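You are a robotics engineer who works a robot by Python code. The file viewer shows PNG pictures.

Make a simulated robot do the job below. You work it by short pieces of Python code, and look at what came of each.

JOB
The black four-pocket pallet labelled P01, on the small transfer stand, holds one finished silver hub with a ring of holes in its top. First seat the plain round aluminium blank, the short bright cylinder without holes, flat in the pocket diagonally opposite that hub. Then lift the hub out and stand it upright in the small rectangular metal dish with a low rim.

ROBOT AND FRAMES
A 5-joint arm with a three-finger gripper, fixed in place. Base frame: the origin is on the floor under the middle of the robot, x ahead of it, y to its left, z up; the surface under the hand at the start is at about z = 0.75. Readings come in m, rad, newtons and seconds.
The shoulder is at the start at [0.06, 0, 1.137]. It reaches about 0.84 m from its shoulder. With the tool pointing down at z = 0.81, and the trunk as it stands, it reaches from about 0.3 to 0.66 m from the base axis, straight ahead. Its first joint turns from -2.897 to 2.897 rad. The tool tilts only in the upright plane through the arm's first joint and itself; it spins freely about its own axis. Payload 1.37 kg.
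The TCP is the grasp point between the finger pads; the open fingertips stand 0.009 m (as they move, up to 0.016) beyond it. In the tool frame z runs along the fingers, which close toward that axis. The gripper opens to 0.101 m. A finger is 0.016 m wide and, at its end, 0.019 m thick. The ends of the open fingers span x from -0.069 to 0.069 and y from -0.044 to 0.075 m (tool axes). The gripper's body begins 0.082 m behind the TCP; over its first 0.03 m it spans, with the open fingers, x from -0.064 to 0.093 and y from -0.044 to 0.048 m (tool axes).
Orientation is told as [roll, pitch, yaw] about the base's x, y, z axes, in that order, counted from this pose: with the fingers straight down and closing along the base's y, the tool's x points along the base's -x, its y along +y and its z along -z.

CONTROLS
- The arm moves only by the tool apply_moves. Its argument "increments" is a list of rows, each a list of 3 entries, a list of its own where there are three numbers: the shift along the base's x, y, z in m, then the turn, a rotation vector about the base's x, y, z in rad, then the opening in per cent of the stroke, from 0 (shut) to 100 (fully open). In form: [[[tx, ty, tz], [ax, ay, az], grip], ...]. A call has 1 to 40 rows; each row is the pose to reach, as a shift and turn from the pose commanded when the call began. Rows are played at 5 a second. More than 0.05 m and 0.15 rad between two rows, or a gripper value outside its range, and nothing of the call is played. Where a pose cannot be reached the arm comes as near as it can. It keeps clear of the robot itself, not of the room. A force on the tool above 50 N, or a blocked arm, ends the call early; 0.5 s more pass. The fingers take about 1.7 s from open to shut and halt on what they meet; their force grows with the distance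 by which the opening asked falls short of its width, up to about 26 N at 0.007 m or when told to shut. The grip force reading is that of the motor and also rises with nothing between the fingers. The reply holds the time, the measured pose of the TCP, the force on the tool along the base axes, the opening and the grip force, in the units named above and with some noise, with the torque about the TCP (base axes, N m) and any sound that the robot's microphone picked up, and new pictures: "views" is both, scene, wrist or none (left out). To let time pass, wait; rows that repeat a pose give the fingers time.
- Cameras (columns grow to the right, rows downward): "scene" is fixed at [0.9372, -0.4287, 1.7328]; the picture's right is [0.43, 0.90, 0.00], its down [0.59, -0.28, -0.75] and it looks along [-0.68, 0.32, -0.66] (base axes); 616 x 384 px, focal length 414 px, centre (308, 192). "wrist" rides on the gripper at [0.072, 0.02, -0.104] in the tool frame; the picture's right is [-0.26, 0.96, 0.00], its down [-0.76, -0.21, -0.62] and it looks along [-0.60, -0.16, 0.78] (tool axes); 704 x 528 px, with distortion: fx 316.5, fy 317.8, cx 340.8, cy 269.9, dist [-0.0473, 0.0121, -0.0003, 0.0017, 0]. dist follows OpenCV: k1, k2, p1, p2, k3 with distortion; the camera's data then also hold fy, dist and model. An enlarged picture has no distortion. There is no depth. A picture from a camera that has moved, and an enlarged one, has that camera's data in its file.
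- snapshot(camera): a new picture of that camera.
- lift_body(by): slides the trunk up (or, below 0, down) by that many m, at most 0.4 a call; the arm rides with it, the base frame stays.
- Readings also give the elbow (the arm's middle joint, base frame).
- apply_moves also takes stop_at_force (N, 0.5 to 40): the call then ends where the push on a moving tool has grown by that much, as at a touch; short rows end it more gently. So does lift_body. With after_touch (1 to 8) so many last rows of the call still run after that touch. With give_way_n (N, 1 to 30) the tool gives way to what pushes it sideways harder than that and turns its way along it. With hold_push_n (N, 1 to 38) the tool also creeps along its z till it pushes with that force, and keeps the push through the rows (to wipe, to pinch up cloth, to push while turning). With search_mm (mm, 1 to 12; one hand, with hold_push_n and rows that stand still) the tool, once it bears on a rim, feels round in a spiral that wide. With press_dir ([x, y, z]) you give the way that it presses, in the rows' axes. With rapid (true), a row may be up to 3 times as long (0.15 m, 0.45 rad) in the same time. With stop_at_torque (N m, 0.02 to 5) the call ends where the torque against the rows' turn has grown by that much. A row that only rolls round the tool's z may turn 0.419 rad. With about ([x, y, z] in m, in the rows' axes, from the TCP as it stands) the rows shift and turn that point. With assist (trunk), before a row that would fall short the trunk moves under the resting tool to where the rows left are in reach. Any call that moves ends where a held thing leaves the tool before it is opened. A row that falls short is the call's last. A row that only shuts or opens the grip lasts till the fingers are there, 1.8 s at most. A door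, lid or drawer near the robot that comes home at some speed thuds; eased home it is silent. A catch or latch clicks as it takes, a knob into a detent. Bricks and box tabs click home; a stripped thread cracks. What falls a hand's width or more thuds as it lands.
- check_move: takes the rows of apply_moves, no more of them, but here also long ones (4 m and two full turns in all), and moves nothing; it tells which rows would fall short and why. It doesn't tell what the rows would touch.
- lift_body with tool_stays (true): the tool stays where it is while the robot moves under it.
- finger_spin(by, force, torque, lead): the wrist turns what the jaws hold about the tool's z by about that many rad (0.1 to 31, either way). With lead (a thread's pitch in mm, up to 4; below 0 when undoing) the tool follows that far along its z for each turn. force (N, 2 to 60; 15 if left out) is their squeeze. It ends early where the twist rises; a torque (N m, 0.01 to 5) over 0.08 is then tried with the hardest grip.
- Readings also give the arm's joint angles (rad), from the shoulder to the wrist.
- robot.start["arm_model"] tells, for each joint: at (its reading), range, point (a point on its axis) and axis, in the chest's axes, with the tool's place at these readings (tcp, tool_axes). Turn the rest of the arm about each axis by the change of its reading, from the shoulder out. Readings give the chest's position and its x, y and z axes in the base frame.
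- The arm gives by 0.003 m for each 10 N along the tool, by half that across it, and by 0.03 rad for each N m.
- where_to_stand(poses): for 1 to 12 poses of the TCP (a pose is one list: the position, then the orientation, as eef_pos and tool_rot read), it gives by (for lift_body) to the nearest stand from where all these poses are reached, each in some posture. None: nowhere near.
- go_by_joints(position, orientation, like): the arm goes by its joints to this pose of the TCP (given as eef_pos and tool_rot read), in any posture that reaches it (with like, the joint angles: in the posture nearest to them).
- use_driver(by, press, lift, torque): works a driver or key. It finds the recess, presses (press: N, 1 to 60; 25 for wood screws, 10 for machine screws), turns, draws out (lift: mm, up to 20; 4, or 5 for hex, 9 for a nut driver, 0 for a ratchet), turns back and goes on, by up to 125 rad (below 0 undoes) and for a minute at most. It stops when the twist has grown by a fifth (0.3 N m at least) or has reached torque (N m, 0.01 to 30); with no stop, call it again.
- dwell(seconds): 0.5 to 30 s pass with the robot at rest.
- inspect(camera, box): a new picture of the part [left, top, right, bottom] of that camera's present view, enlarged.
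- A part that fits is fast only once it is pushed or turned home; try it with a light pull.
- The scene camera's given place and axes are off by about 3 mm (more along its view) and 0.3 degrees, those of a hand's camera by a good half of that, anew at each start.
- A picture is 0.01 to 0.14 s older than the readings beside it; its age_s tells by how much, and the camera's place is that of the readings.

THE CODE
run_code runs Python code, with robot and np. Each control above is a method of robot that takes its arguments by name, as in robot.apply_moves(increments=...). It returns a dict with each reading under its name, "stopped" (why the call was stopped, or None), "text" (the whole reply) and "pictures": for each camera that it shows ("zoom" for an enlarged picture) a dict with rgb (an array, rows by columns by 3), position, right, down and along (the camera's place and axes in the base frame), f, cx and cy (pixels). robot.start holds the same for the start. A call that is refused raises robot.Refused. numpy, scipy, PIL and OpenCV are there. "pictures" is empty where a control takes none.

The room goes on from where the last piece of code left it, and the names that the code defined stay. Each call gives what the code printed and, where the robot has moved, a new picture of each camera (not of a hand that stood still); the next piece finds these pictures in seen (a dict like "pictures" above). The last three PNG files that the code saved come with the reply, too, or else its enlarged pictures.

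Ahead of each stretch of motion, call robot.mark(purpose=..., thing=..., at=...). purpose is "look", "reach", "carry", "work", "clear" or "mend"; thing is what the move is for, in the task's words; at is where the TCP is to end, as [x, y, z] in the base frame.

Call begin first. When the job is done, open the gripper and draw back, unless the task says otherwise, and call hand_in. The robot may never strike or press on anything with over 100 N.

Request:
begin()

```text
The code runs in /workdir/runs/start0.
clock: 0.0
eef_pos: [0.3233, -0.1192, 1.3512]
tool_rot: [0.001, 0.001, 0.0]
contact_force: [-0.2, -0.9, 0.2]
torque: [0.01, 0.0, -0.01]
opening: 0.0986
grip_force: 0.1
joint angles: [0.426, 0.044, 0.0, 1.222, 0.0, 1.876, -0.426]
elbow: [0.106, -0.0189, 1.4745]
trunk travel left (down, up): [-0.536, 0.054]
chest position: [-0.0002, 0.0007, 1.1374]
chest axes: [[1.0, 0.0, 0.0006], [0.0, 1.0, -0.0004], [-0.0006, 0.0004, 1.0]]
at 0 s; pictures: scene, wrist
```

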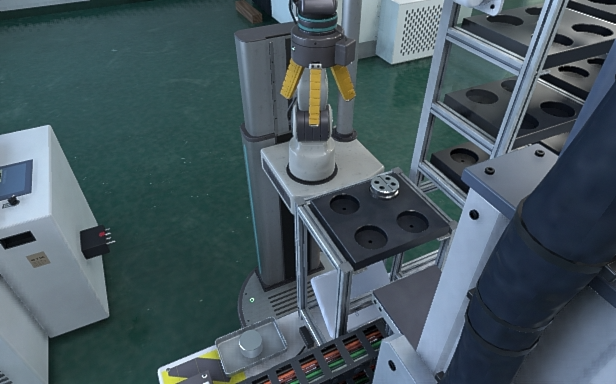

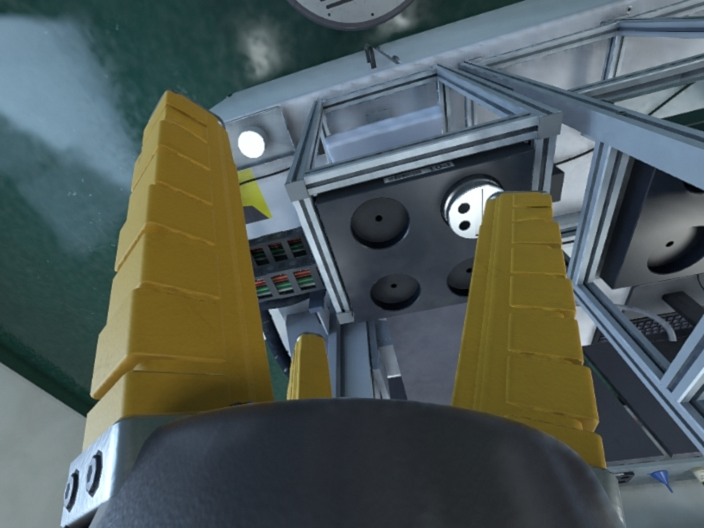

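```python
import json
print({k:v for k,v in robot.start.items() if k!='pictures'})
for c,p in robot.start['pictures'].items():
    print(c,{k:v for k,v in p.items() if k!='rgb'})
from PIL import Image
z1=robot.inspect(camera='scene',box=[295,155,465,275])
z2=robot.inspect(camera='scene',box=[195,300,315,384])
z3=robot.inspect(camera='wrist',box=[200,90,320,190])
for z in (z1,z2,z3):
    print({k:(v if k!='rgb' else v.shape) for k,v in z['pictures']['zoom'].items()})
```

```text
{'stopped': None, 'text': 'clock: 0.0\neef_pos: [0.3233, -0.1192, 1.3512]\ntool_rot: [0.001, 0.001, 0.0]\ncontact_force: [-0.2, -0.9, 0.2]\ntorque: [0.01, 0.0, -0.01]\nopening: 0.0986\ngrip_force: 0.1\njoint angles: [0.426, 0.044, 0.0, 1.222, 0.0, 1.876, -0.426]\nelbow: [0.106, -0.0189, 1.4745]\ntrunk travel left (down, up): [-0.536, 0.054]\nchest position: [-0.0002, 0.0007, 1.1374]\nchest axes: [[1.0, 0.0, 0.0006], [0.0, 1.0, -0.0004], [-0.0006, 0.0004, 1.0]]', 'clock': 0.0, 'eef_pos': [0.3233, -0.1192, 1.3512], 'tool_rot': [0.001, 0.001, 0.0], 'contact_force': [-0.2, -0.9, 0.2], 'torque': [0.01, 0.0, -0.01], 'opening': 0.0986, 'grip_force': 0.1, 'joint angles': [0.426, 0.044, 0.0, 1.222, 0.0, 1.876, -0.426], 'elbow': [0.106, -0.0189, 1.4745], 'trunk travel left (down, up)': [-0.536, 0.054], 'chest position': [-0.0002, 0.0007, 1.1374], 'chest axes': [[1.0, 0.0, 0.0006], [0.0, 1.0, -0.0004], [-0.0006, 0.0004, 1.0]], 'arm_model': {'at': [0.42638, 0.04294, 0.0, 1.22191, 0.0, 1.87675, -0.42638], 'range': [[-2.86234, 2.86234], [-1.46608, 2.05949], [0.0, 0.0], [0.03491, 2.56563], [0.0, 0.0], [-2.00713, 2.00713], [-3.00197, 3.00197]], 'point': [[0.0606, -0.0004, -0.1563], [0.0606, -0.0005, 0.0], [0.0647, -0.0024, 0.1013], [0.1059, -0.0211, 0.336], [0.1694, -0.05, 0.3947], [0.3249, -0.1206, 0.4485], [0.3248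, -0.1206, 0.3785]], 'axis': [[-0.0006, 0.0004, -1.0], [0.4136, 0.9105, 0.0002], [0.0, 0.0, 0.0], [0.4136, 0.9105, 0.0002], [0.0, 0.0, 0.0], [0.4136, 0.9105, 0.0002], [-0.0005, 0.0004, -1.0]], 'slides': [False, False, False, False, False, False, False], 'tcp': [0.3248, -0.1205, 0.2136], 'tool_axes': [[-1.0, -0.0001, 0.0005], [-0.0001, 1.0, 0.0004], [-0.0005, 0.0004, -1.0]]}}
scene {'position': array([ 0.9372, -0.4287,  1.7328]), 'right': array([0.4316, 0.902 , 0.    ]), 'down': array([ 0.5938, -0.2841, -0.7528]), 'along': array([-0.6791,  0.3249, -0.6583]), 'f': 414.1, 'cx': 308.0, 'cy': 192.0, 'age_s': 0.068}
wrist {'position': array([ 0.2513, -0.0982,  1.4549]), 'right': array([ 2.662e-01,  9.639e-01, -2.000e-04]), 'down': array([ 0.7549, -0.2084,  0.6218]), 'along': array([ 0.5993, -0.1657, -0.7832]), 'f': 316.5, 'cx': 340.8, 'cy': 269.9, 'fy': 317.8, 'dist': array([-0.0473,  0.0121, -0.0003,  0.0017,  0.    ]), 'model': 'radial', 'age_s': 0.051}
{'position': array([ 0.9372, -0.4287,  1.7328]), 'right': array([0.4316, 0.902 , 0.    ]), 'down': array([ 0.5938, -0.2841, -0.7528]), 'along': array([-0.6791,  0.3249, -0.6583]), 'f': 1325.0, 'cx': 77.6, 'cy': 118.4, 'age_s': 0.068, 'rgb': (384, 616, 3)}
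{'position': array([ 0.9372, -0.4287,  1.7328]), 'right': array([0.4316, 0.902 , 0.    ]), 'down': array([ 0.5938, -0.2841, -0.7528]), 'along': array([-0.6791,  0.3249, -0.6583]), 'f': 1892.8, 'cx': 550.3, 'cy': -493.7, 'age_s': 0.068, 'rgb': (384, 616, 3)}
{'position': array([ 0.2513, -0.0982,  1.4549]), 'right': array([ 2.662e-01,  9.639e-01, -2.000e-04]), 'down': array([ 0.7549, -0.2084,  0.6218]), 'along': array([ 0.5993, -0.1657, -0.7832]), 'f': 1603.2, 'cx': 770.8, 'cy': 929.1, 'age_s': 0.051, 'rgb': (525, 704, 3)}
at 0 s; pictures: 002_zoom.png, 003_zoom.png, 004_zoom.png
```

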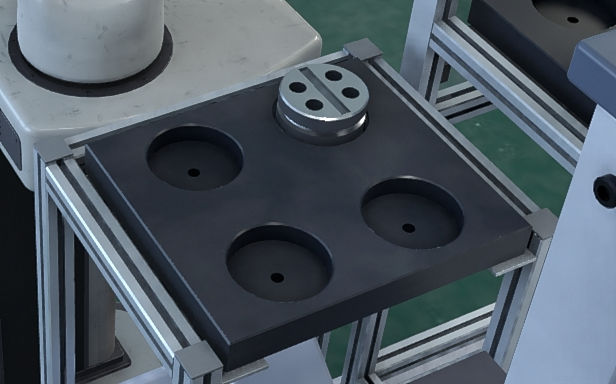

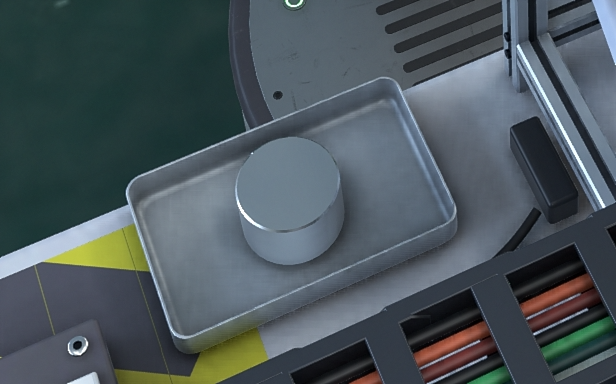

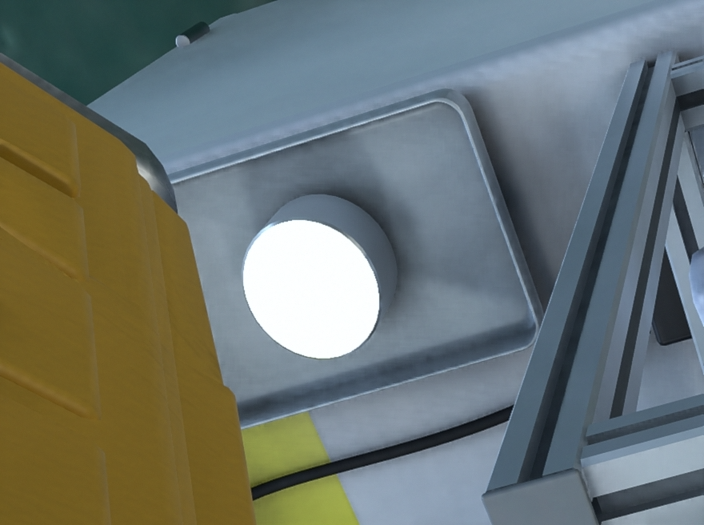

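```python
import cv2
def ray(p,u,v):
    if 'dist' in p and p.get('dist') is not None:
        K=np.array([[p['f'],0,p['cx']],[0,p['fy'],p['cy']],[0,0,1]])
        x,y=cv2.undistortPoints(np.array([[[u,v]]],float),K,np.array(p['dist']))[0,0]
    else:
        x=(u-p['cx'])/p['f'];y=(v-p['cy'])/p['f']
    d=np.array(p['along'])+x*np.array(p['right'])+y*np.array(p['down'])
    return np.array(p['position']),d/np.linalg.norm(d)
def tri(*rs):
    A=np.zeros((3,3));b=np.zeros(3)
    for o,d in rs:
        M=np.eye(3)-np.outer(d,d);A+=M;b+=M@o
    X=np.linalg.solve(A,b)
    return X,[float(np.linalg.norm(np.cross(X-o,d))) for o,d in rs]
def onz(p,u,v,z):
    o,d=ray(p,u,v);return o+d*(z-o[2])/d[2]
def proj(p,X):
    X=np.atleast_2d(X)-p['position']
    M=np.array([p['right'],p['down'],p['along']])
    c=X@np.linalg.inv(M)
    if p.get('dist') is not None:
        K=np.array([[p['f'],0,p['cx']],[0,p['fy'],p['cy']],[0,0,1]])
        return cv2.projectPoints(c,np.zeros(3),np.zeros(3),K,np.array(p['dist']))[0][:,0]
    return np.c_[p['cx']+p['f']*c[:,0]/c[:,2],p['cy']+p['f']*c[:,1]/c[:,2]]
np.set_printoptions(precision=4,suppress=True)
S1=z1['pictures']['zoom'];S2=z2['pictures']['zoom'];W1=z3['pictures']['zoom']
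print('blank top',tri(ray(S2,288.5,184),ray(W1,312,289)))
print('dish corner',tri(ray(S2,394,80),ray(W1,459,93)), tri(ray(S2,455,214),ray(W1,537,341)))
W2=robot.inspect(camera='wrist',box=[285,110,565,330])['pictures']['zoom']
W3=robot.inspect(camera='wrist',box=[420,160,530,250])['pictures']['zoom']
S3=robot.inspect(camera='scene',box=[350,165,420,210])['pictures']['zoom']
```

```text
blank top (array([ 0.3969, -0.3298,  0.7824]), [0.002260608716927058, 0.002260608716927089])
dish corner (array([ 0.3488, -0.25  ,  0.7593]), [0.002002124036243256, 0.0020021240362433747]) (array([ 0.4447, -0.2525,  0.7681]), [0.0019381835159029488, 0.0019381835159029926])
at 0 s; pictures: 005_zoom.png, 006_zoom.png, 007_zoom.png
```

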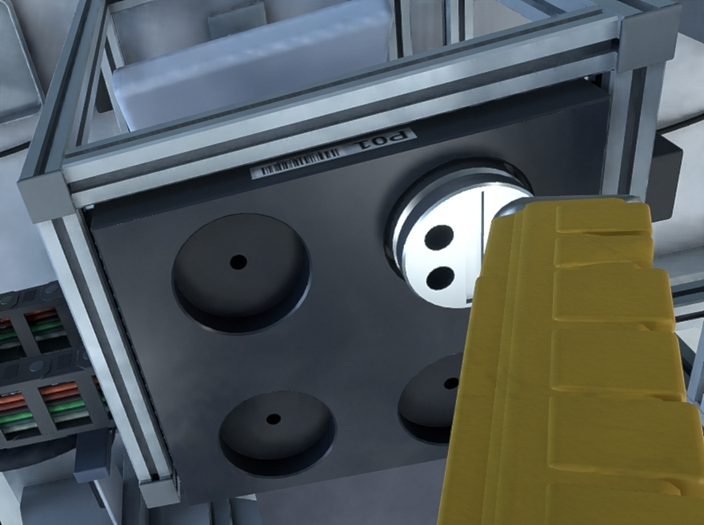

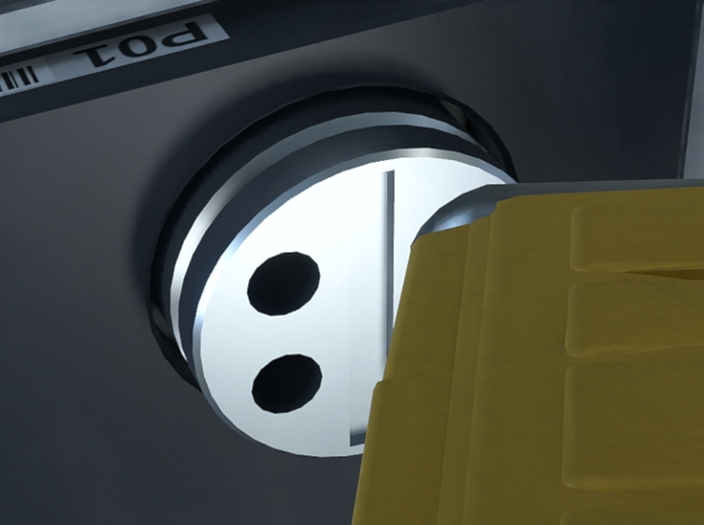

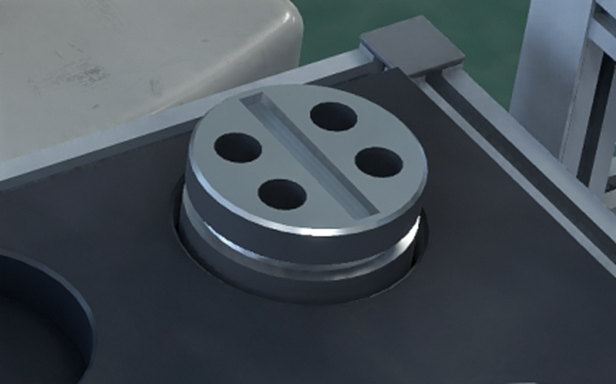

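```python
for n,a,b in [('holeA',(194,172.5),(238,262)),('holeT',(277,277.5),(273,419)),('holeC',(408.5,228),(451.5,383.5)),
              ('post near-right',(52,148),(42,201)),('post far-right',(198,359),(160,495)),('pal corner',(86,145),(92,229)),('pal corner2',(229,346),(182,503))]:
    print(n,tri(ray(S1,*a),ray(W2,*b)))
print('hubhole1',tri(ray(S3,238,147.5),ray(W3,283.5,283)))
print('hubhole2',tri(ray(S3,282,194.5),ray(W3,287,383)))
S4=robot.inspect(camera='scene',box=[340,215,404,258])['pictures']['zoom']
W4=robot.inspect(camera='wrist',box=[355,260,435,320])['pictures']['zoom']
S5=robot.inspect(camera='scene',box=[225,325,280,365])['pictures']['zoom']
```

```text
holeA (array([ 0.4225, -0.1027,  1.1583]), [0.0012482281370804042, 0.0012482281370804487])
holeT (array([ 0.5207, -0.103 ,  1.1586]), [0.0013592757904348676, 0.0013592757904348524])
holeC (array([ 0.5212, -0.0106,  1.1585]), [0.0013578561125123943, 0.0013578561125123663])
post near-right (array([ 0.3687, -0.1763,  1.1642]), [0.0013829425079990075, 0.001382942507998992])
post far-right (array([ 0.556 , -0.1753,  1.1636]), [0.0009772499928556344, 0.0009772499928556641])
pal corner (array([ 0.383 , -0.1588,  1.1715]), [0.0009975483247177074, 0.0009975483247177436])
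pal corner2 (array([ 0.5597, -0.1613,  1.1706]), [0.003191325560196514, 0.003191325560196424])
hubhole1 (array([ 0.4131, -0.0238,  1.1922]), [0.001113959615315993, 0.0011139596153159968])
hubhole2 (array([ 0.4322, -0.0238,  1.1922]), [0.0010957446886938583, 0.0010957446886938349])
at 0 s; pictures: 008_zoom.png, 009_zoom.png, 010_zoom.png
```

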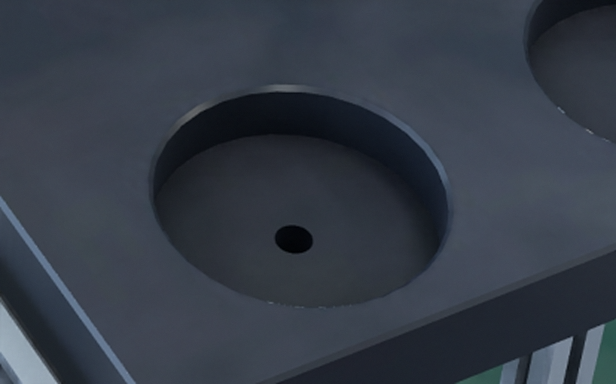

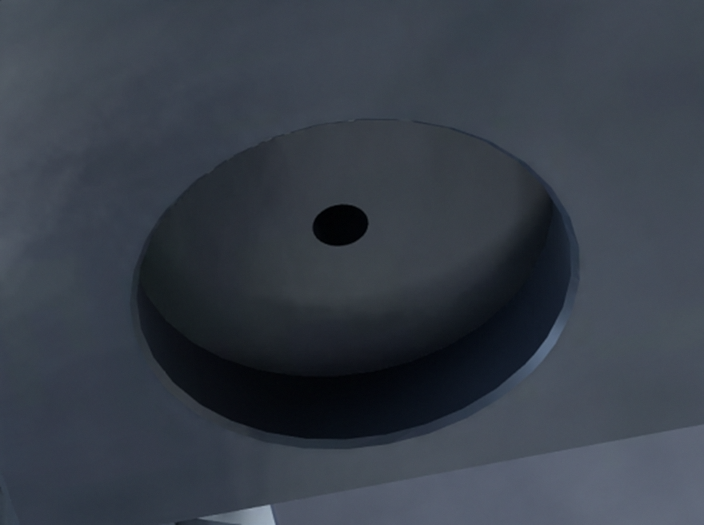

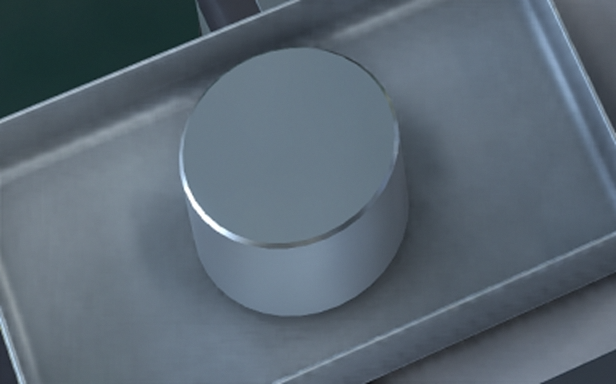

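```python
from scipy.optimize import least_squares
def circ(p,pts,z):
    P=np.array([onz(p,u,v,z)[:2] for u,v in pts])
    r=least_squares(lambda a:np.linalg.norm(P-a[:2],axis=1)-a[2],[*P.mean(0),.02])
    return r.x,np.abs(r.fun).max().round(4)
print('holeT',tri(ray(S4,293.7,239),ray(W4,340.5,225)))
s_rim=[(149,190),(170,127),(225,93),(280,84),(350,94),(410,126),(446,170),(454,210),(430,268),(380,299),(320,308),(260,301),(200,271),(165,235)]
w_rim=[(131,295),(150,228),(220,164),(300,130),(385,118),(480,135),(550,185),(579,265),(555,345),(490,406),(410,440),(330,449),(240,432),(170,385)]
for z in (1.168,1.171,1.174):
    print(z,circ(S4,s_rim,z),circ(W4,w_rim,z))
s_fl=[(160,195),(190,160),(235,139),(280,134),(340,142),(400,175),(430,210)]
w_fl=[(142,290),(185,342),(250,370),(320,377),(400,363),(480,320),(530,265),(550,215)]
for z in (1.156,1.1585,1.161):
    print('floor',z,circ(S4,s_fl,z),circ(W4,w_fl,z))
s_bt=[(179,165),(195,105),(240,61),(300,46),(360,63),(392,100),(401,140),(385,195),(335,238),(275,249),(225,236),(190,203)]
w_bt=[(243,280),(256,238),(300,219),(350,236),(378,275),(381,305),(364,343),(325,359),(280,345),(253,313)]
for z in (.778,.782,.786,.79):
    print('blank',z,circ(S5,s_bt,z),circ(W1,w_bt,z))
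s_bb=[(199,258),(220,292),(255,311),(290,316),(335,308),(375,282),(400,245),(408,210)]
w_bb=[(280,208),(300,197),(322,194),(350,202),(378,224),(394,252),(398,280)]
for z in (.742,.746,.75,.754):
    print('blankbot',z,circ(S5,s_bb,z),circ(W1,w_bb,z))
s_ht=[(187,158),(200,120),(245,92),(300,84),(360,93),(405,120),(427,165),(410,205),(370,229),(315,236),(255,224),(205,192)]
w_ht=[(193,335),(205,278),(250,215),(320,167),(400,148),(470,155),(510,178),(205,395),(250,440),(320,457)]
for z in (1.189,1.1915,1.194):
    print('hub',z,circ(S3,s_ht,z),circ(W3,w_ht,z))
for z in (.76,.765):
    print([onz(S2,*q,z) for q in [(124,183),(394,72),(461,217),(177,343)]])
print(robot.where_to_stand(poses=[[.397,-.33,.77,0,0,0],[.397,-.33,1.26,0,0,0],[.521,-.103,1.26,0,0,0],[.521,-.103,1.18,0,0,0],[.423,-.01,1.18,0,0,0]])['text'])
print(robot.where_to_stand(poses=[[.397,-.33,.77,0,0,0]])['text'])
print(robot.where_to_stand(poses=[[.521,-.103,1.24,0,0,0]])['text'])
```

```text
holeT (array([ 0.5208, -0.1028,  1.1585]), [0.0012599102129584089, 0.0012599102129583317])
1.168 (array([ 0.5176, -0.0987,  0.0314]), np.float64(0.0002)) (array([ 0.5243, -0.1038,  0.0314]), np.float64(0.0005))
1.171 (array([ 0.5198, -0.1004,  0.0313]), np.float64(0.0002)) (array([ 0.5214, -0.1037,  0.0311]), np.float64(0.0005))
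1.174 (array([ 0.522 , -0.1022,  0.0311]), np.float64(0.0002)) (array([ 0.5186, -0.1036,  0.0308]), np.float64(0.0005))
floor 1.156 (array([ 0.5192, -0.0993,  0.03  ]), np.float64(0.0002)) (array([ 0.5222, -0.1047,  0.0302]), np.float64(0.0004))
floor 1.1585 (array([ 0.521 , -0.1008,  0.0298]), np.float64(0.0002)) (array([ 0.5199, -0.1046,  0.03  ]), np.float64(0.0004))
floor 1.161 (array([ 0.5228, -0.1022,  0.0297]), np.float64(0.0002)) (array([ 0.5176, -0.1046,  0.0297]), np.float64(0.0004))
blank 0.778 (array([ 0.3955, -0.3275,  0.0286]), np.float64(0.0004)) (array([ 0.3974, -0.3333,  0.028 ]), np.float64(0.0004))
blank 0.782 (array([ 0.3978, -0.328 ,  0.0285]), np.float64(0.0004)) (array([ 0.3965, -0.3319,  0.0278]), np.float64(0.0004))
blank 0.786 (array([ 0.4001, -0.3284,  0.0283]), np.float64(0.0004)) (array([ 0.3957, -0.3306,  0.0276]), np.float64(0.0004))
blank 0.79 (array([ 0.4023, -0.3288,  0.0282]), np.float64(0.0004)) (array([ 0.3948, -0.3292,  0.0275]), np.float64(0.0004))
blankbot 0.742 (array([ 0.3947, -0.3278,  0.0284]), np.float64(0.0003)) (array([ 0.398 , -0.3344,  0.0289]), np.float64(0.0001))
blankbot 0.746 (array([ 0.3969, -0.3282,  0.0283]), np.float64(0.0003)) (array([ 0.3971, -0.3331,  0.0287]), np.float64(0.0001))
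blankbot 0.75 (array([ 0.3991, -0.3286,  0.0282]), np.float64(0.0003)) (array([ 0.3963, -0.3318,  0.0286]), np.float64(0.0001))
blankbot 0.754 (array([ 0.4013, -0.329 ,  0.028 ]), np.float64(0.0003)) (array([ 0.3955, -0.3304,  0.0284]), np.float64(0.0001))
hub 1.189 (array([ 0.4202, -0.007 ,  0.0285]), np.float64(0.001)) (array([ 0.4232, -0.011 ,  0.0282]), np.float64(0.0004))
hub 1.1915 (array([ 0.4226, -0.009 ,  0.0284]), np.float64(0.001)) (array([ 0.4216, -0.0119,  0.0279]), np.float64(0.0004))
hub 1.194 (array([ 0.425 , -0.0109,  0.0282]), np.float64(0.001)) (array([ 0.42  , -0.0127,  0.0277]), np.float64(0.0004))
[array([ 0.3456, -0.4075,  0.76  ]), array([ 0.3455, -0.2464,  0.76  ]), array([ 0.4446, -0.2471,  0.76  ]), array([ 0.4447, -0.4077,  0.76  ])]
[array([ 0.3486, -0.4076,  0.765 ]), array([ 0.3485, -0.2474,  0.765 ]), array([ 0.4471, -0.248 ,  0.765 ]), array([ 0.4472, -0.4078,  0.765 ])]
by: None
by: -0.1
by: None
at 0 s; pictures: scene, wrist
```

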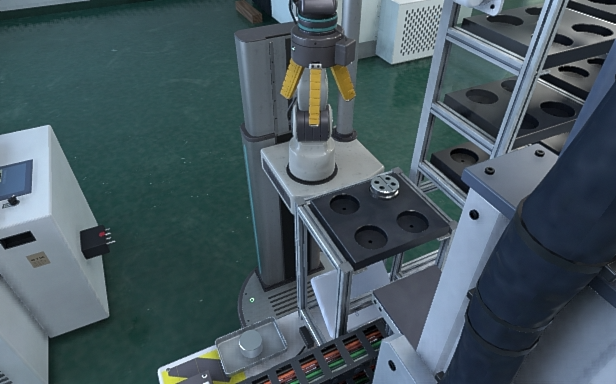

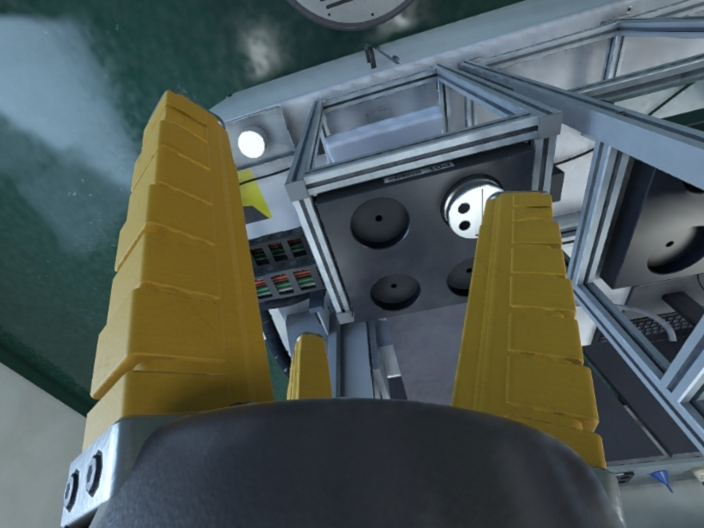

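```python
p0=np.array(robot.start['eef_pos'])
for T in ([.521,-.103,1.24],[.521,-.103,1.22],[.521,-.103,1.18],[.423,-.01,1.24],[.423,-.01,1.18],[.397,-.33,1.25],[.397,-.33,.9],[.397,-.33,.77]):
    print(T,robot.check_move(increments=[[list(np.array(T)-p0),[0,0,0],100]])['text'])
    print('   ',robot.where_to_stand(poses=[T+[0,0,0]])['text'])
a=robot.inspect(camera='scene',box=[230,0,410,200])
b=robot.inspect(camera='scene',box=[140,230,400,384])
c=robot.inspect(camera='wrist',box=[200,160,440,400])
```

```text
[0.521, -0.103, 1.24] every row is in reach
    by: None
[0.521, -0.103, 1.22] every row is in reach
    by: 0.0
[0.521, -0.103, 1.18] every row is in reach
    by: 0.0
[0.423, -0.01, 1.24] every row is in reach
    by: 0.0
[0.423, -0.01, 1.18] every row is in reach
    by: 0.0
[0.397, -0.33, 1.25] every row is in reach
    by: None
[0.397, -0.33, 0.9] every row is in reach
    by: 0.0
[0.397, -0.33, 0.77] every row is in reach
    by: -0.1
at 0 s; pictures: scene, wrist, 031_zoom.png, 032_zoom.png, 033_zoom.png
```

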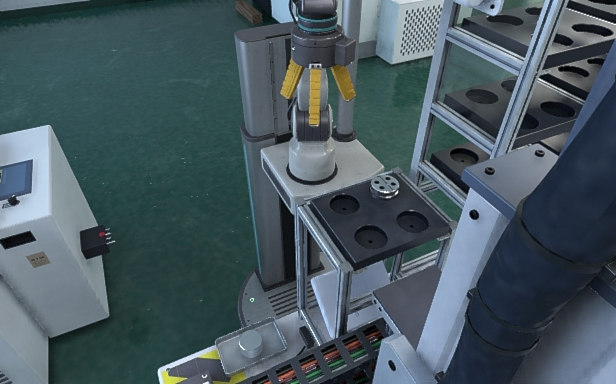

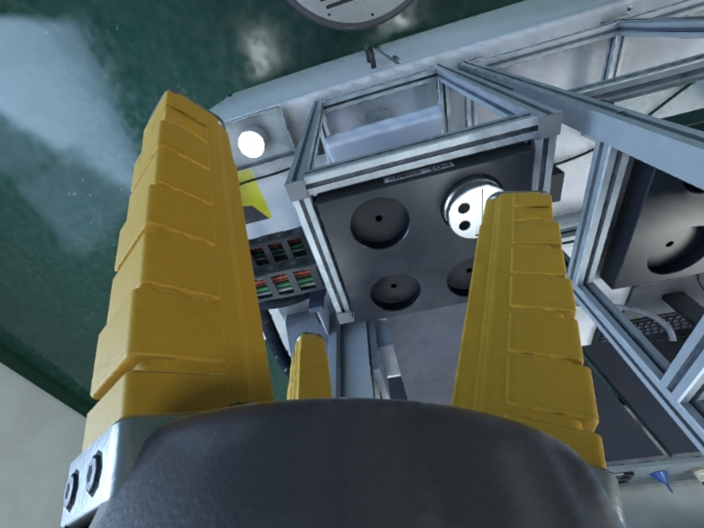

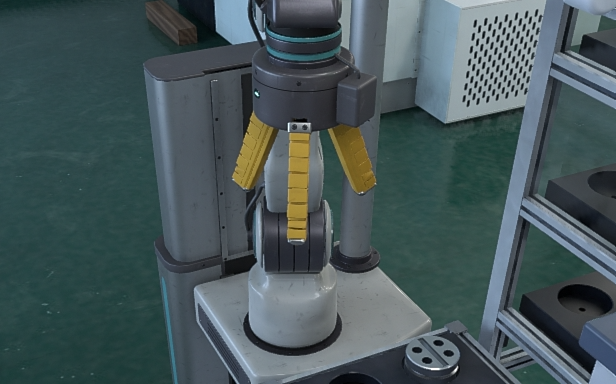

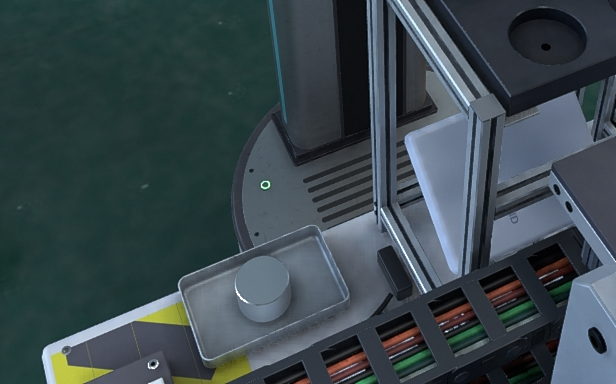

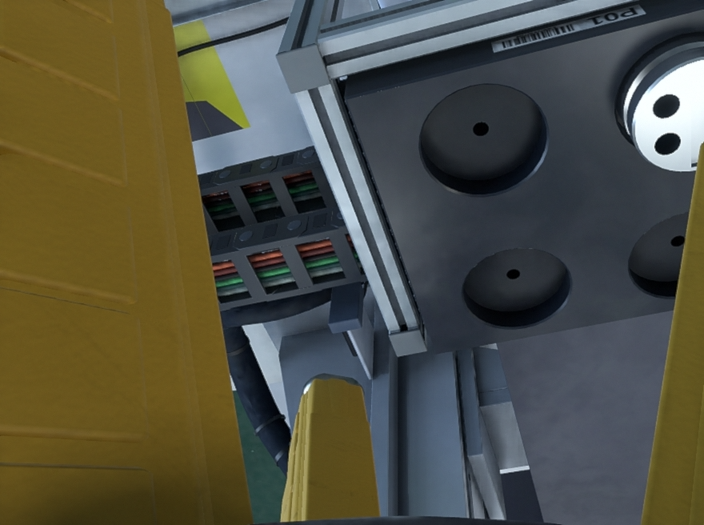

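```python
S0=robot.start['pictures']['scene'];W0=robot.start['pictures']['wrist']
def vline(r1,r2):
    (o1,d1),(o2,d2)=r1,r2
    t=np.linalg.solve(np.c_[d1[:2],-d2[:2]],(o2-o1)[:2]);return o1+t[0]*d1,o2+t[1]*d2
print('rack post1',vline(ray(S0,432,90),ray(W0,640,135)))
print('rack post2',vline(ray(S0,530,75),ray(W0,685,365)))
for z in (1.1,1.2,1.3,1.4): print('tall plate',onz(S0,463,175,z),onz(S0,510,218,z))
for z in (.76,.763,.766,.769):
    print(z,'near rim',onz(S2,250,130,z),onz(W1,300,135,z),'far rim',onz(S2,320,283,z),onz(W1,400,384,z),'left rim',onz(S2,428,145,z),onz(W1,505,210,z))
for z in (1.44,1.46,1.48): print('box',onz(a['pictures']['zoom'],376,77,z),onz(a['pictures']['zoom'],356,122,z))
D1=robot.inspect(camera='scene',box=[255,312,300,357])['pictures']['zoom']
D2=robot.inspect(camera='wrist',box=[255,100,305,165])['pictures']['zoom']
```

```text
rack post1 (array([0.3762, 0.1072, 1.3517]), array([0.3762, 0.1072, 1.2048]))
rack post2 (array([0.5514, 0.1284, 1.4535]), array([0.5514, 0.1284, 1.299 ]))
tall plate [0.3906 0.2513 1.1   ] [0.5504 0.2413 1.1   ]
tall plate [0.477  0.1438 1.2   ] [0.6115 0.1354 1.2   ]
tall plate [0.5634 0.0364 1.3   ] [0.6726 0.0296 1.3   ]
tall plate [ 0.6497 -0.0711  1.4   ] [ 0.7338 -0.0763  1.4   ]
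0.76 near rim [ 0.3448 -0.3341  0.76  ] [ 0.3451 -0.3183  0.76  ] far rim [ 0.4464 -0.3296  0.76  ] [ 0.4477 -0.3202  0.76  ] left rim [ 0.397  -0.2466  0.76  ] [ 0.393 -0.25   0.76 ]
0.763 near rim [ 0.3467 -0.3343  0.763 ] [ 0.3446 -0.3173  0.763 ] far rim [ 0.4479 -0.3299  0.763 ] [ 0.4468 -0.3193  0.763 ] left rim [ 0.3987 -0.2472  0.763 ] [ 0.3924 -0.2494  0.763 ]
0.766 near rim [ 0.3485 -0.3346  0.766 ] [ 0.3442 -0.3164  0.766 ] far rim [ 0.4495 -0.3302  0.766 ] [ 0.446  -0.3183  0.766 ] left rim [ 0.4003 -0.2478  0.766 ] [ 0.3918 -0.2487  0.766 ]
0.769 near rim [ 0.3503 -0.3349  0.769 ] [ 0.3438 -0.3154  0.769 ] far rim [ 0.451  -0.3305  0.769 ] [ 0.4451 -0.3174  0.769 ] left rim [ 0.402  -0.2483  0.769 ] [ 0.3912 -0.248   0.769 ]
box [ 0.2879 -0.0208  1.44  ] [ 0.3687 -0.0885  1.44  ]
box [ 0.3323 -0.0487  1.46  ] [ 0.4075 -0.1117  1.46  ]
box [ 0.3766 -0.0766  1.48  ] [ 0.4464 -0.135   1.48  ]
at 0 s; pictures: 035_zoom.png, 036_zoom.png
```

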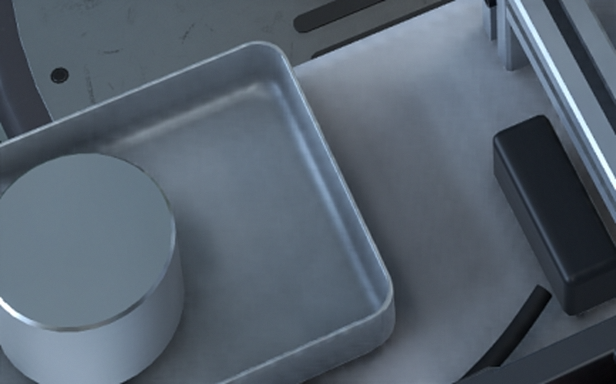

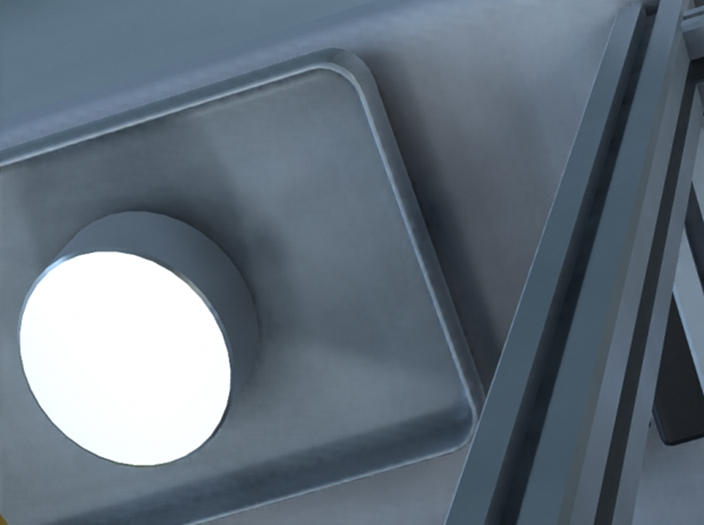

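```python
cmd=p0.copy(); grip=100.
def dense(way,rad):
    way=[np.array(w,float) for w in way]
    if np.isscalar(rad): rad=[rad]*len(way)
    pts=[way[0]]
    for i in range(1,len(way)-1):
        A,B,C=way[i-1],way[i],way[i+1]
        la,lc=np.linalg.norm(A-B),np.linalg.norm(C-B)
        ra=min(rad[i-1],la*(1 if i==1 else .5));rc=min(rad[i-1],lc*(1 if i==len(way)-2 else .5))
        P=B+(A-B)/la*ra;Q=B+(C-B)/lc*rc
        for t in np.linspace(0,1,25): pts.append((1-t)**2*P+2*t*(1-t)*B+t*t*Q)
    pts.append(way[-1]);return np.array(pts)
def plan(way,rad=.08,vmax=.042,g=None,nmin=3):
    P=dense([cmd]+list(way),rad)
    s=np.r_[0,np.cumsum(np.linalg.norm(np.diff(P,axis=0),axis=1))]
    for n in range(nmin,41):
        w=np.minimum(1,np.minimum(np.arange(n)+.7,np.arange(n)[::-1]+.5)/3.2)
        w=w/w.sum()*s[-1]
        if w.max()<=vmax:break
    q=np.cumsum(w)
    R=np.c_[[np.interp(q,s,P[:,k]) for k in range(3)]].T
    G=np.linspace(grip,grip if g is None else g,n+1)[1:]
    return [[[float(x) for x in r-cmd],[0,0,0],float(gg)] for r,gg in zip(R,G)]
def play(rows,**k):
    global cmd,grip
    r=robot.apply_moves(increments=rows,**k)
    print(r['text'])
    if r['stopped'] is None: cmd=cmd+np.array(rows[-1][0])
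    else: cmd=np.array(r['eef_pos'])
    grip=rows[-1][2]
    print('cmd',cmd)
    return r
rows=plan([[.39,-.335,1.27],[.397,-.331,.85]],rad=.12,g=82)
print(len(rows),robot.check_move(increments=rows)['text'])
robot.mark(purpose='reach',thing='plain round aluminium blank',at=[.397,-.331,.783])
r=play(rows)
```

```text
19 every row is in reach
clock: 4.7
eef_pos: [0.3989, -0.3329, 0.851]
tool_rot: [0.003, 0.002, 0.0]
contact_force: [-0.1, 0.4, -0.4]
torque: [-0.04, 0.04, -0.03]
opening: 0.0802
grip_force: 1.9
joint angles: [0.777, 1.005, 0.0, 1.569, 0.0, 0.572, -0.777]
elbow: [0.2745, -0.2112, 1.2882]
joints allow a turn about the tool's z of: [3.665, -2.094]
trunk travel left (down, up): [-0.536, 0.054]
chest position: [0.0008, -0.0017, 1.136]
chest axes: [[1.0, 0.0, 0.0001], [0.0, 1.0, 0.0003], [-0.0001, -0.0003, 1.0]]
cmd [ 0.397 -0.331  0.85 ]
at 5 s; pictures: scene, wrist
```

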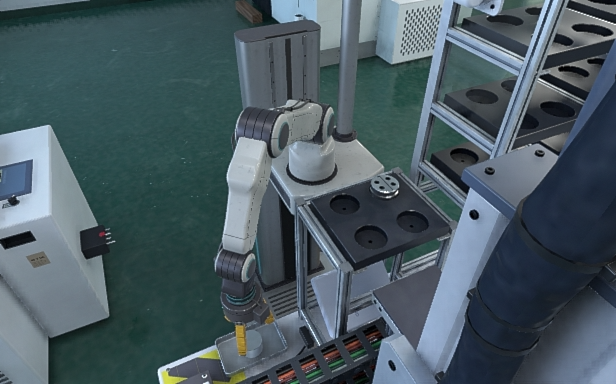

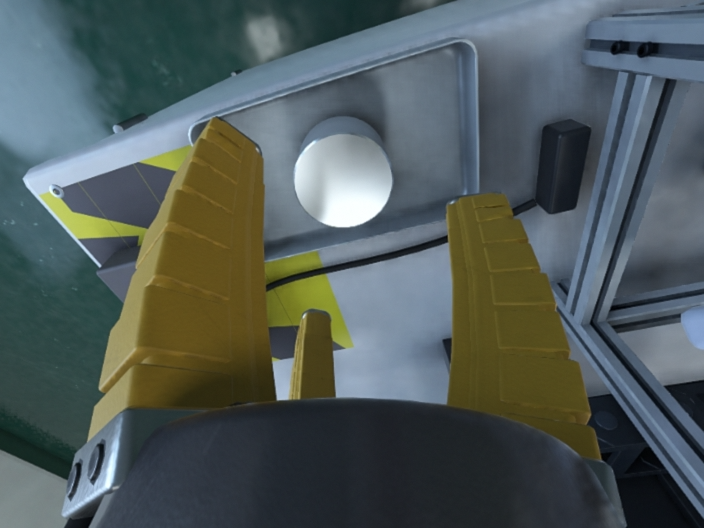

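```python
B1=robot.inspect(camera='wrist',box=[260,105,430,235])['pictures']['zoom']
B2=robot.inspect(camera='wrist',box=[180,20,520,275])['pictures']['zoom']
B3=robot.inspect(camera='scene',box=[195,295,305,380])['pictures']['zoom']
print(B1['position'],B2['position'])
```

```text
[ 0.3264 -0.3137  0.9566] [ 0.3264 -0.3137  0.9566]
at 5 s; pictures: 040_zoom.png, 041_zoom.png, 042_zoom.png
```

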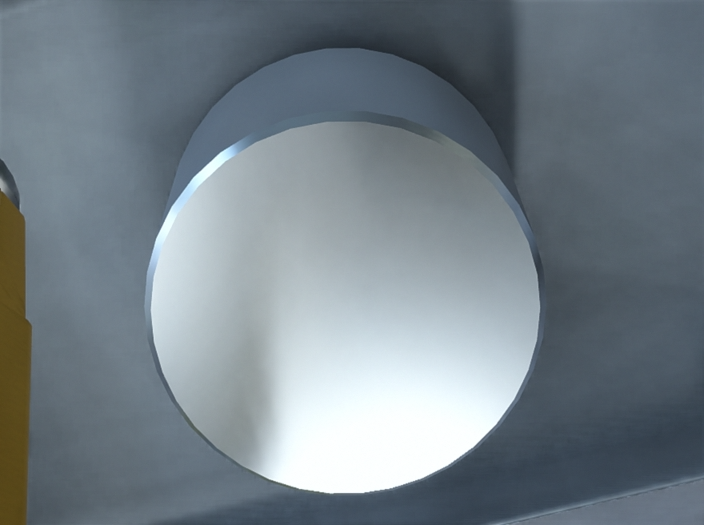

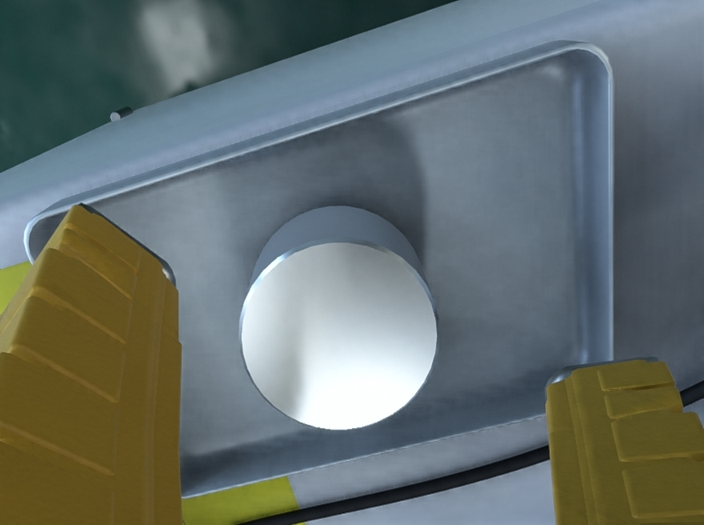

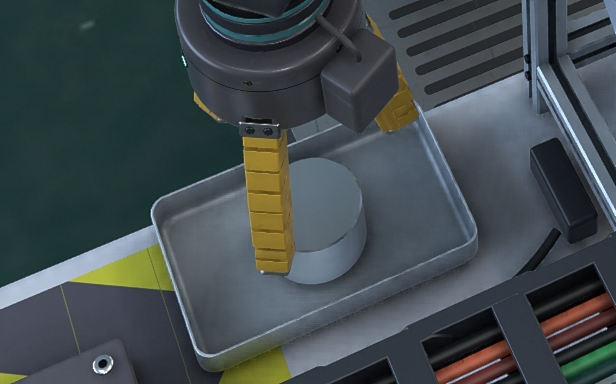

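```python
b_out=[(144,305),(155,240),(195,175),(260,128),(345,111),(430,127),(500,180),(538,255),(544,310),(525,385),(470,458),(215,451),(165,385)]
b_in=[(151,305),(165,240),(205,180),(270,135),(345,121),(420,135),(490,184),(530,250),(540,310),(520,390),(440,470),(345,493),(250,470),(180,405)]
b_bot=[(183,155),(215,104),(270,63),(345,47),(420,63),(475,107),(505,155)]
for z in (.78,.782,.784,.786): print(z,circ(B1,b_out,z-.001),circ(B1,b_in,z),circ(S5,s_bt,z-.001))
for z in (.746,.748,.75,.752): print(z,circ(B1,b_bot,z))
for z in (.76,.763,.766,.769):
    print(z,'near',onz(B2,350,117,z),'far',onz(B2,420,441,z),'left',onz(B2,612,200,z),'right',onz(B2,27,245,z))
# fingertips
WW=seen['wrist']
print('far tip',tri(ray(B3,272,272),ray(WW,316,311)))
print(robot.check_move(increments=[[[0,0,-.07],[0,0,0],82]])['text'])
for i in range(3): print(robot.snapshot(camera='wrist')['pictures']['wrist']['position'])
```

```text
0.78 (array([ 0.3996, -0.3318,  0.0296]), np.float64(0.0006)) (array([ 0.3996, -0.3317,  0.0285]), np.float64(0.0002)) (array([ 0.3961, -0.3276,  0.0286]), np.float64(0.0004))
0.782 (array([ 0.3988, -0.3316,  0.0293]), np.float64(0.0006)) (array([ 0.3988, -0.3315,  0.0282]), np.float64(0.0002)) (array([ 0.3972, -0.3279,  0.0285]), np.float64(0.0004))
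0.784 (array([ 0.3979, -0.3314,  0.0289]), np.float64(0.0006)) (array([ 0.398 , -0.3313,  0.0279]), np.float64(0.0002)) (array([ 0.3984, -0.3281,  0.0284]), np.float64(0.0004))
0.786 (array([ 0.3971, -0.3312,  0.0286]), np.float64(0.0006)) (array([ 0.3971, -0.3311,  0.0275]), np.float64(0.0002)) (array([ 0.3995, -0.3283,  0.0284]), np.float64(0.0004))
0.746 (array([ 0.3982, -0.3314,  0.029 ]), np.float64(0.0001))
0.748 (array([ 0.3976, -0.3312,  0.0288]), np.float64(0.0001))
0.75 (array([ 0.3969, -0.3311,  0.0285]), np.float64(0.0001))
0.752 (array([ 0.3962, -0.3309,  0.0282]), np.float64(0.0001))
0.76 near [ 0.3474 -0.3147  0.76  ] far [ 0.451  -0.3149  0.76  ] left [ 0.3865 -0.2476  0.76  ] right [ 0.3536 -0.415   0.76  ]
0.763 near [ 0.3471 -0.3147  0.763 ] far [ 0.4491 -0.3149  0.763 ] left [ 0.3856 -0.2486  0.763 ] right [ 0.3532 -0.4135  0.763 ]
0.766 near [ 0.3468 -0.3147  0.766 ] far [ 0.4472 -0.3149  0.766 ] left [ 0.3846 -0.2496  0.766 ] right [ 0.3528 -0.4119  0.766 ]
0.769 near [ 0.3464 -0.3146  0.769 ] far [ 0.4453 -0.3149  0.769 ] left [ 0.3837 -0.2507  0.769 ] right [ 0.3524 -0.4104  0.769 ]
far tip (array([ 0.45  , -0.3625,  0.8269]), [0.0005702988286211458, 0.0005702988286211325])
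every row is in reach
[ 0.3264 -0.3137  0.9566]
[ 0.3264 -0.3137  0.9566]
[ 0.3264 -0.3137  0.9566]
at 5 s; pictures: scene, wrist
```

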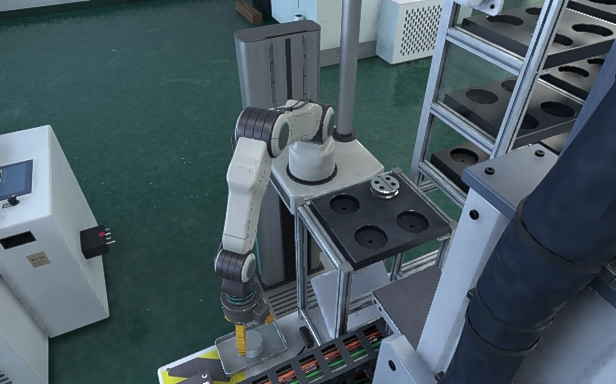

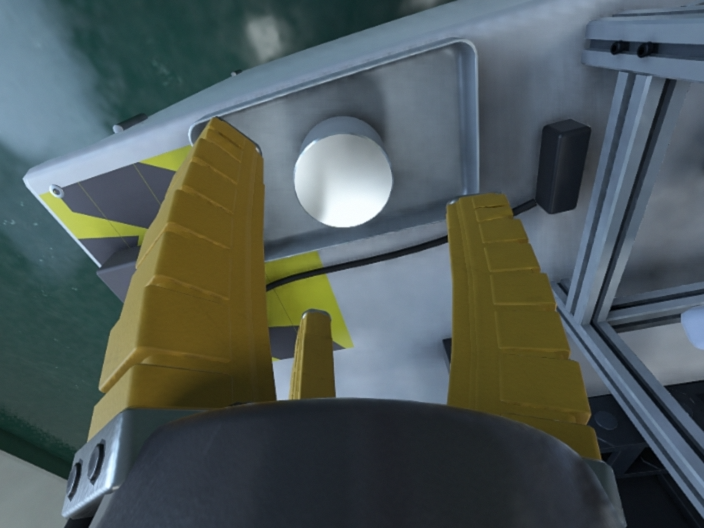

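```python
tgt=cmd+np.array([.397,-.331,.7845])-np.array(r['eef_pos'])
rows=plan([tgt],vmax=.022,g=76)
rows.append([rows[-1][0],[0,0,0],76.])
rows.append([rows[-1][0],[0,0,0],40.])
r=play(rows)
G1=robot.inspect(camera='scene',box=[205,305,295,375])['pictures']['zoom']
```

```text
clock: 7.5
eef_pos: [0.3962, -0.3305, 0.7829]
tool_rot: [-0.001, -0.002, 0.001]
contact_force: [-0.2, 0.7, 0.9]
mean force: [-0.5, 1.0, 3.75]
torque: [0.02, -0.03, -0.03]
opening: 0.0495
grip_force: 27.4
joint angles: [0.777, 1.161, 0.0, 1.531, 0.0, 0.447, -0.78]
elbow: [0.2898, -0.2283, 1.2402]
joints allow a turn about the tool's z of: [3.665, -2.094]
trunk travel left (down, up): [-0.536, 0.054]
chest position: [0.0008, -0.0017, 1.136]
chest axes: [[1.0, 0.0, 0.0001], [0.0, 1.0, 0.0003], [-0.0001, -0.0003, 1.0]]
cmd [ 0.3951 -0.3291  0.7835]
at 8 s; pictures: scene, wrist, 049_zoom.png
```

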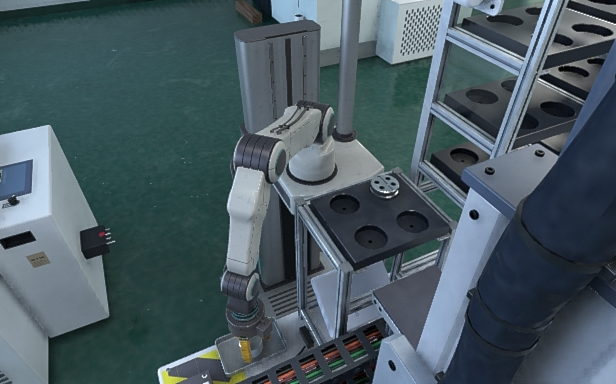

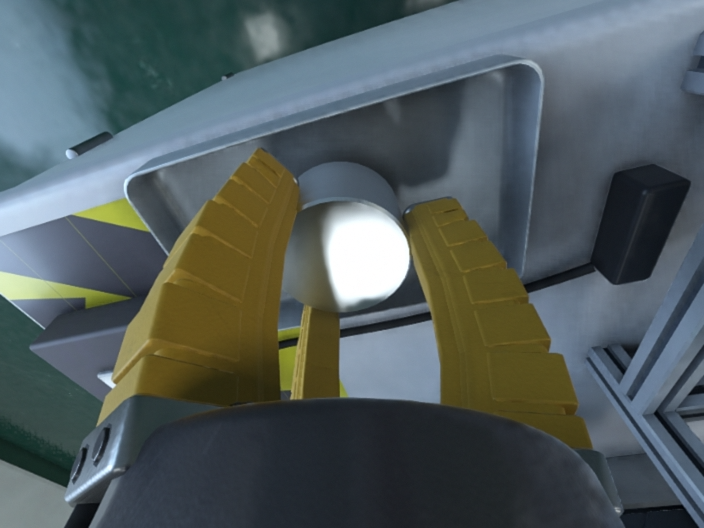

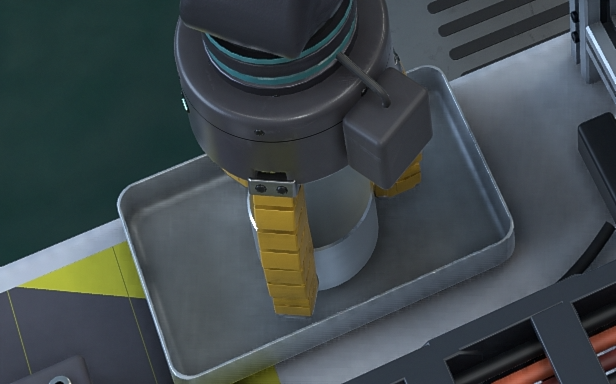

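```python
H0=robot.inspect(camera='wrist',box=[240,150,460,320])['pictures']['zoom']
rg=r
rows=plan([[.397,-.329,1.245],[.5205,-.1035,1.245],[.5205,-.1035,1.222]],rad=[.09,.025],vmax=.04)
print(len(rows),robot.check_move(increments=rows)['text'])
robot.mark(purpose='carry',thing='plain round aluminium blank',at=[.521,-.104,1.191])
r=play(rows)
H1=robot.inspect(camera='wrist',box=[240,150,460,320])['pictures']['zoom']
P1=robot.inspect(camera='scene',box=[330,190,420,260])['pictures']['zoom']
```

```text
21 every row is in reach
clock: 12.3
eef_pos: [0.5218, -0.1041, 1.2226]
tool_rot: [0.0, -0.002, 0.001]
contact_force: [0.6, -0.1, -2.0]
torque: [-0.01, 0.0, 0.0]
opening: 0.0494
grip_force: 27.0
joint angles: [0.222, 0.576, 0.0, 0.915, 0.0, 1.649, -0.225]
elbow: [0.2695, -0.0476, 1.4]
joints allow a turn about the tool's z of: [3.142, -2.793]
trunk travel left (down, up): [-0.536, 0.054]
chest position: [-0.0001, -0.0004, 1.1364]
chest axes: [[1.0, 0.0, -0.0003], [0.0, 1.0, -0.0004], [0.0003, 0.0004, 1.0]]
cmd [ 0.5205 -0.1035  1.222 ]
at 12 s; pictures: scene, wrist, 051_zoom.png, 054_zoom.png, 055_zoom.png
```

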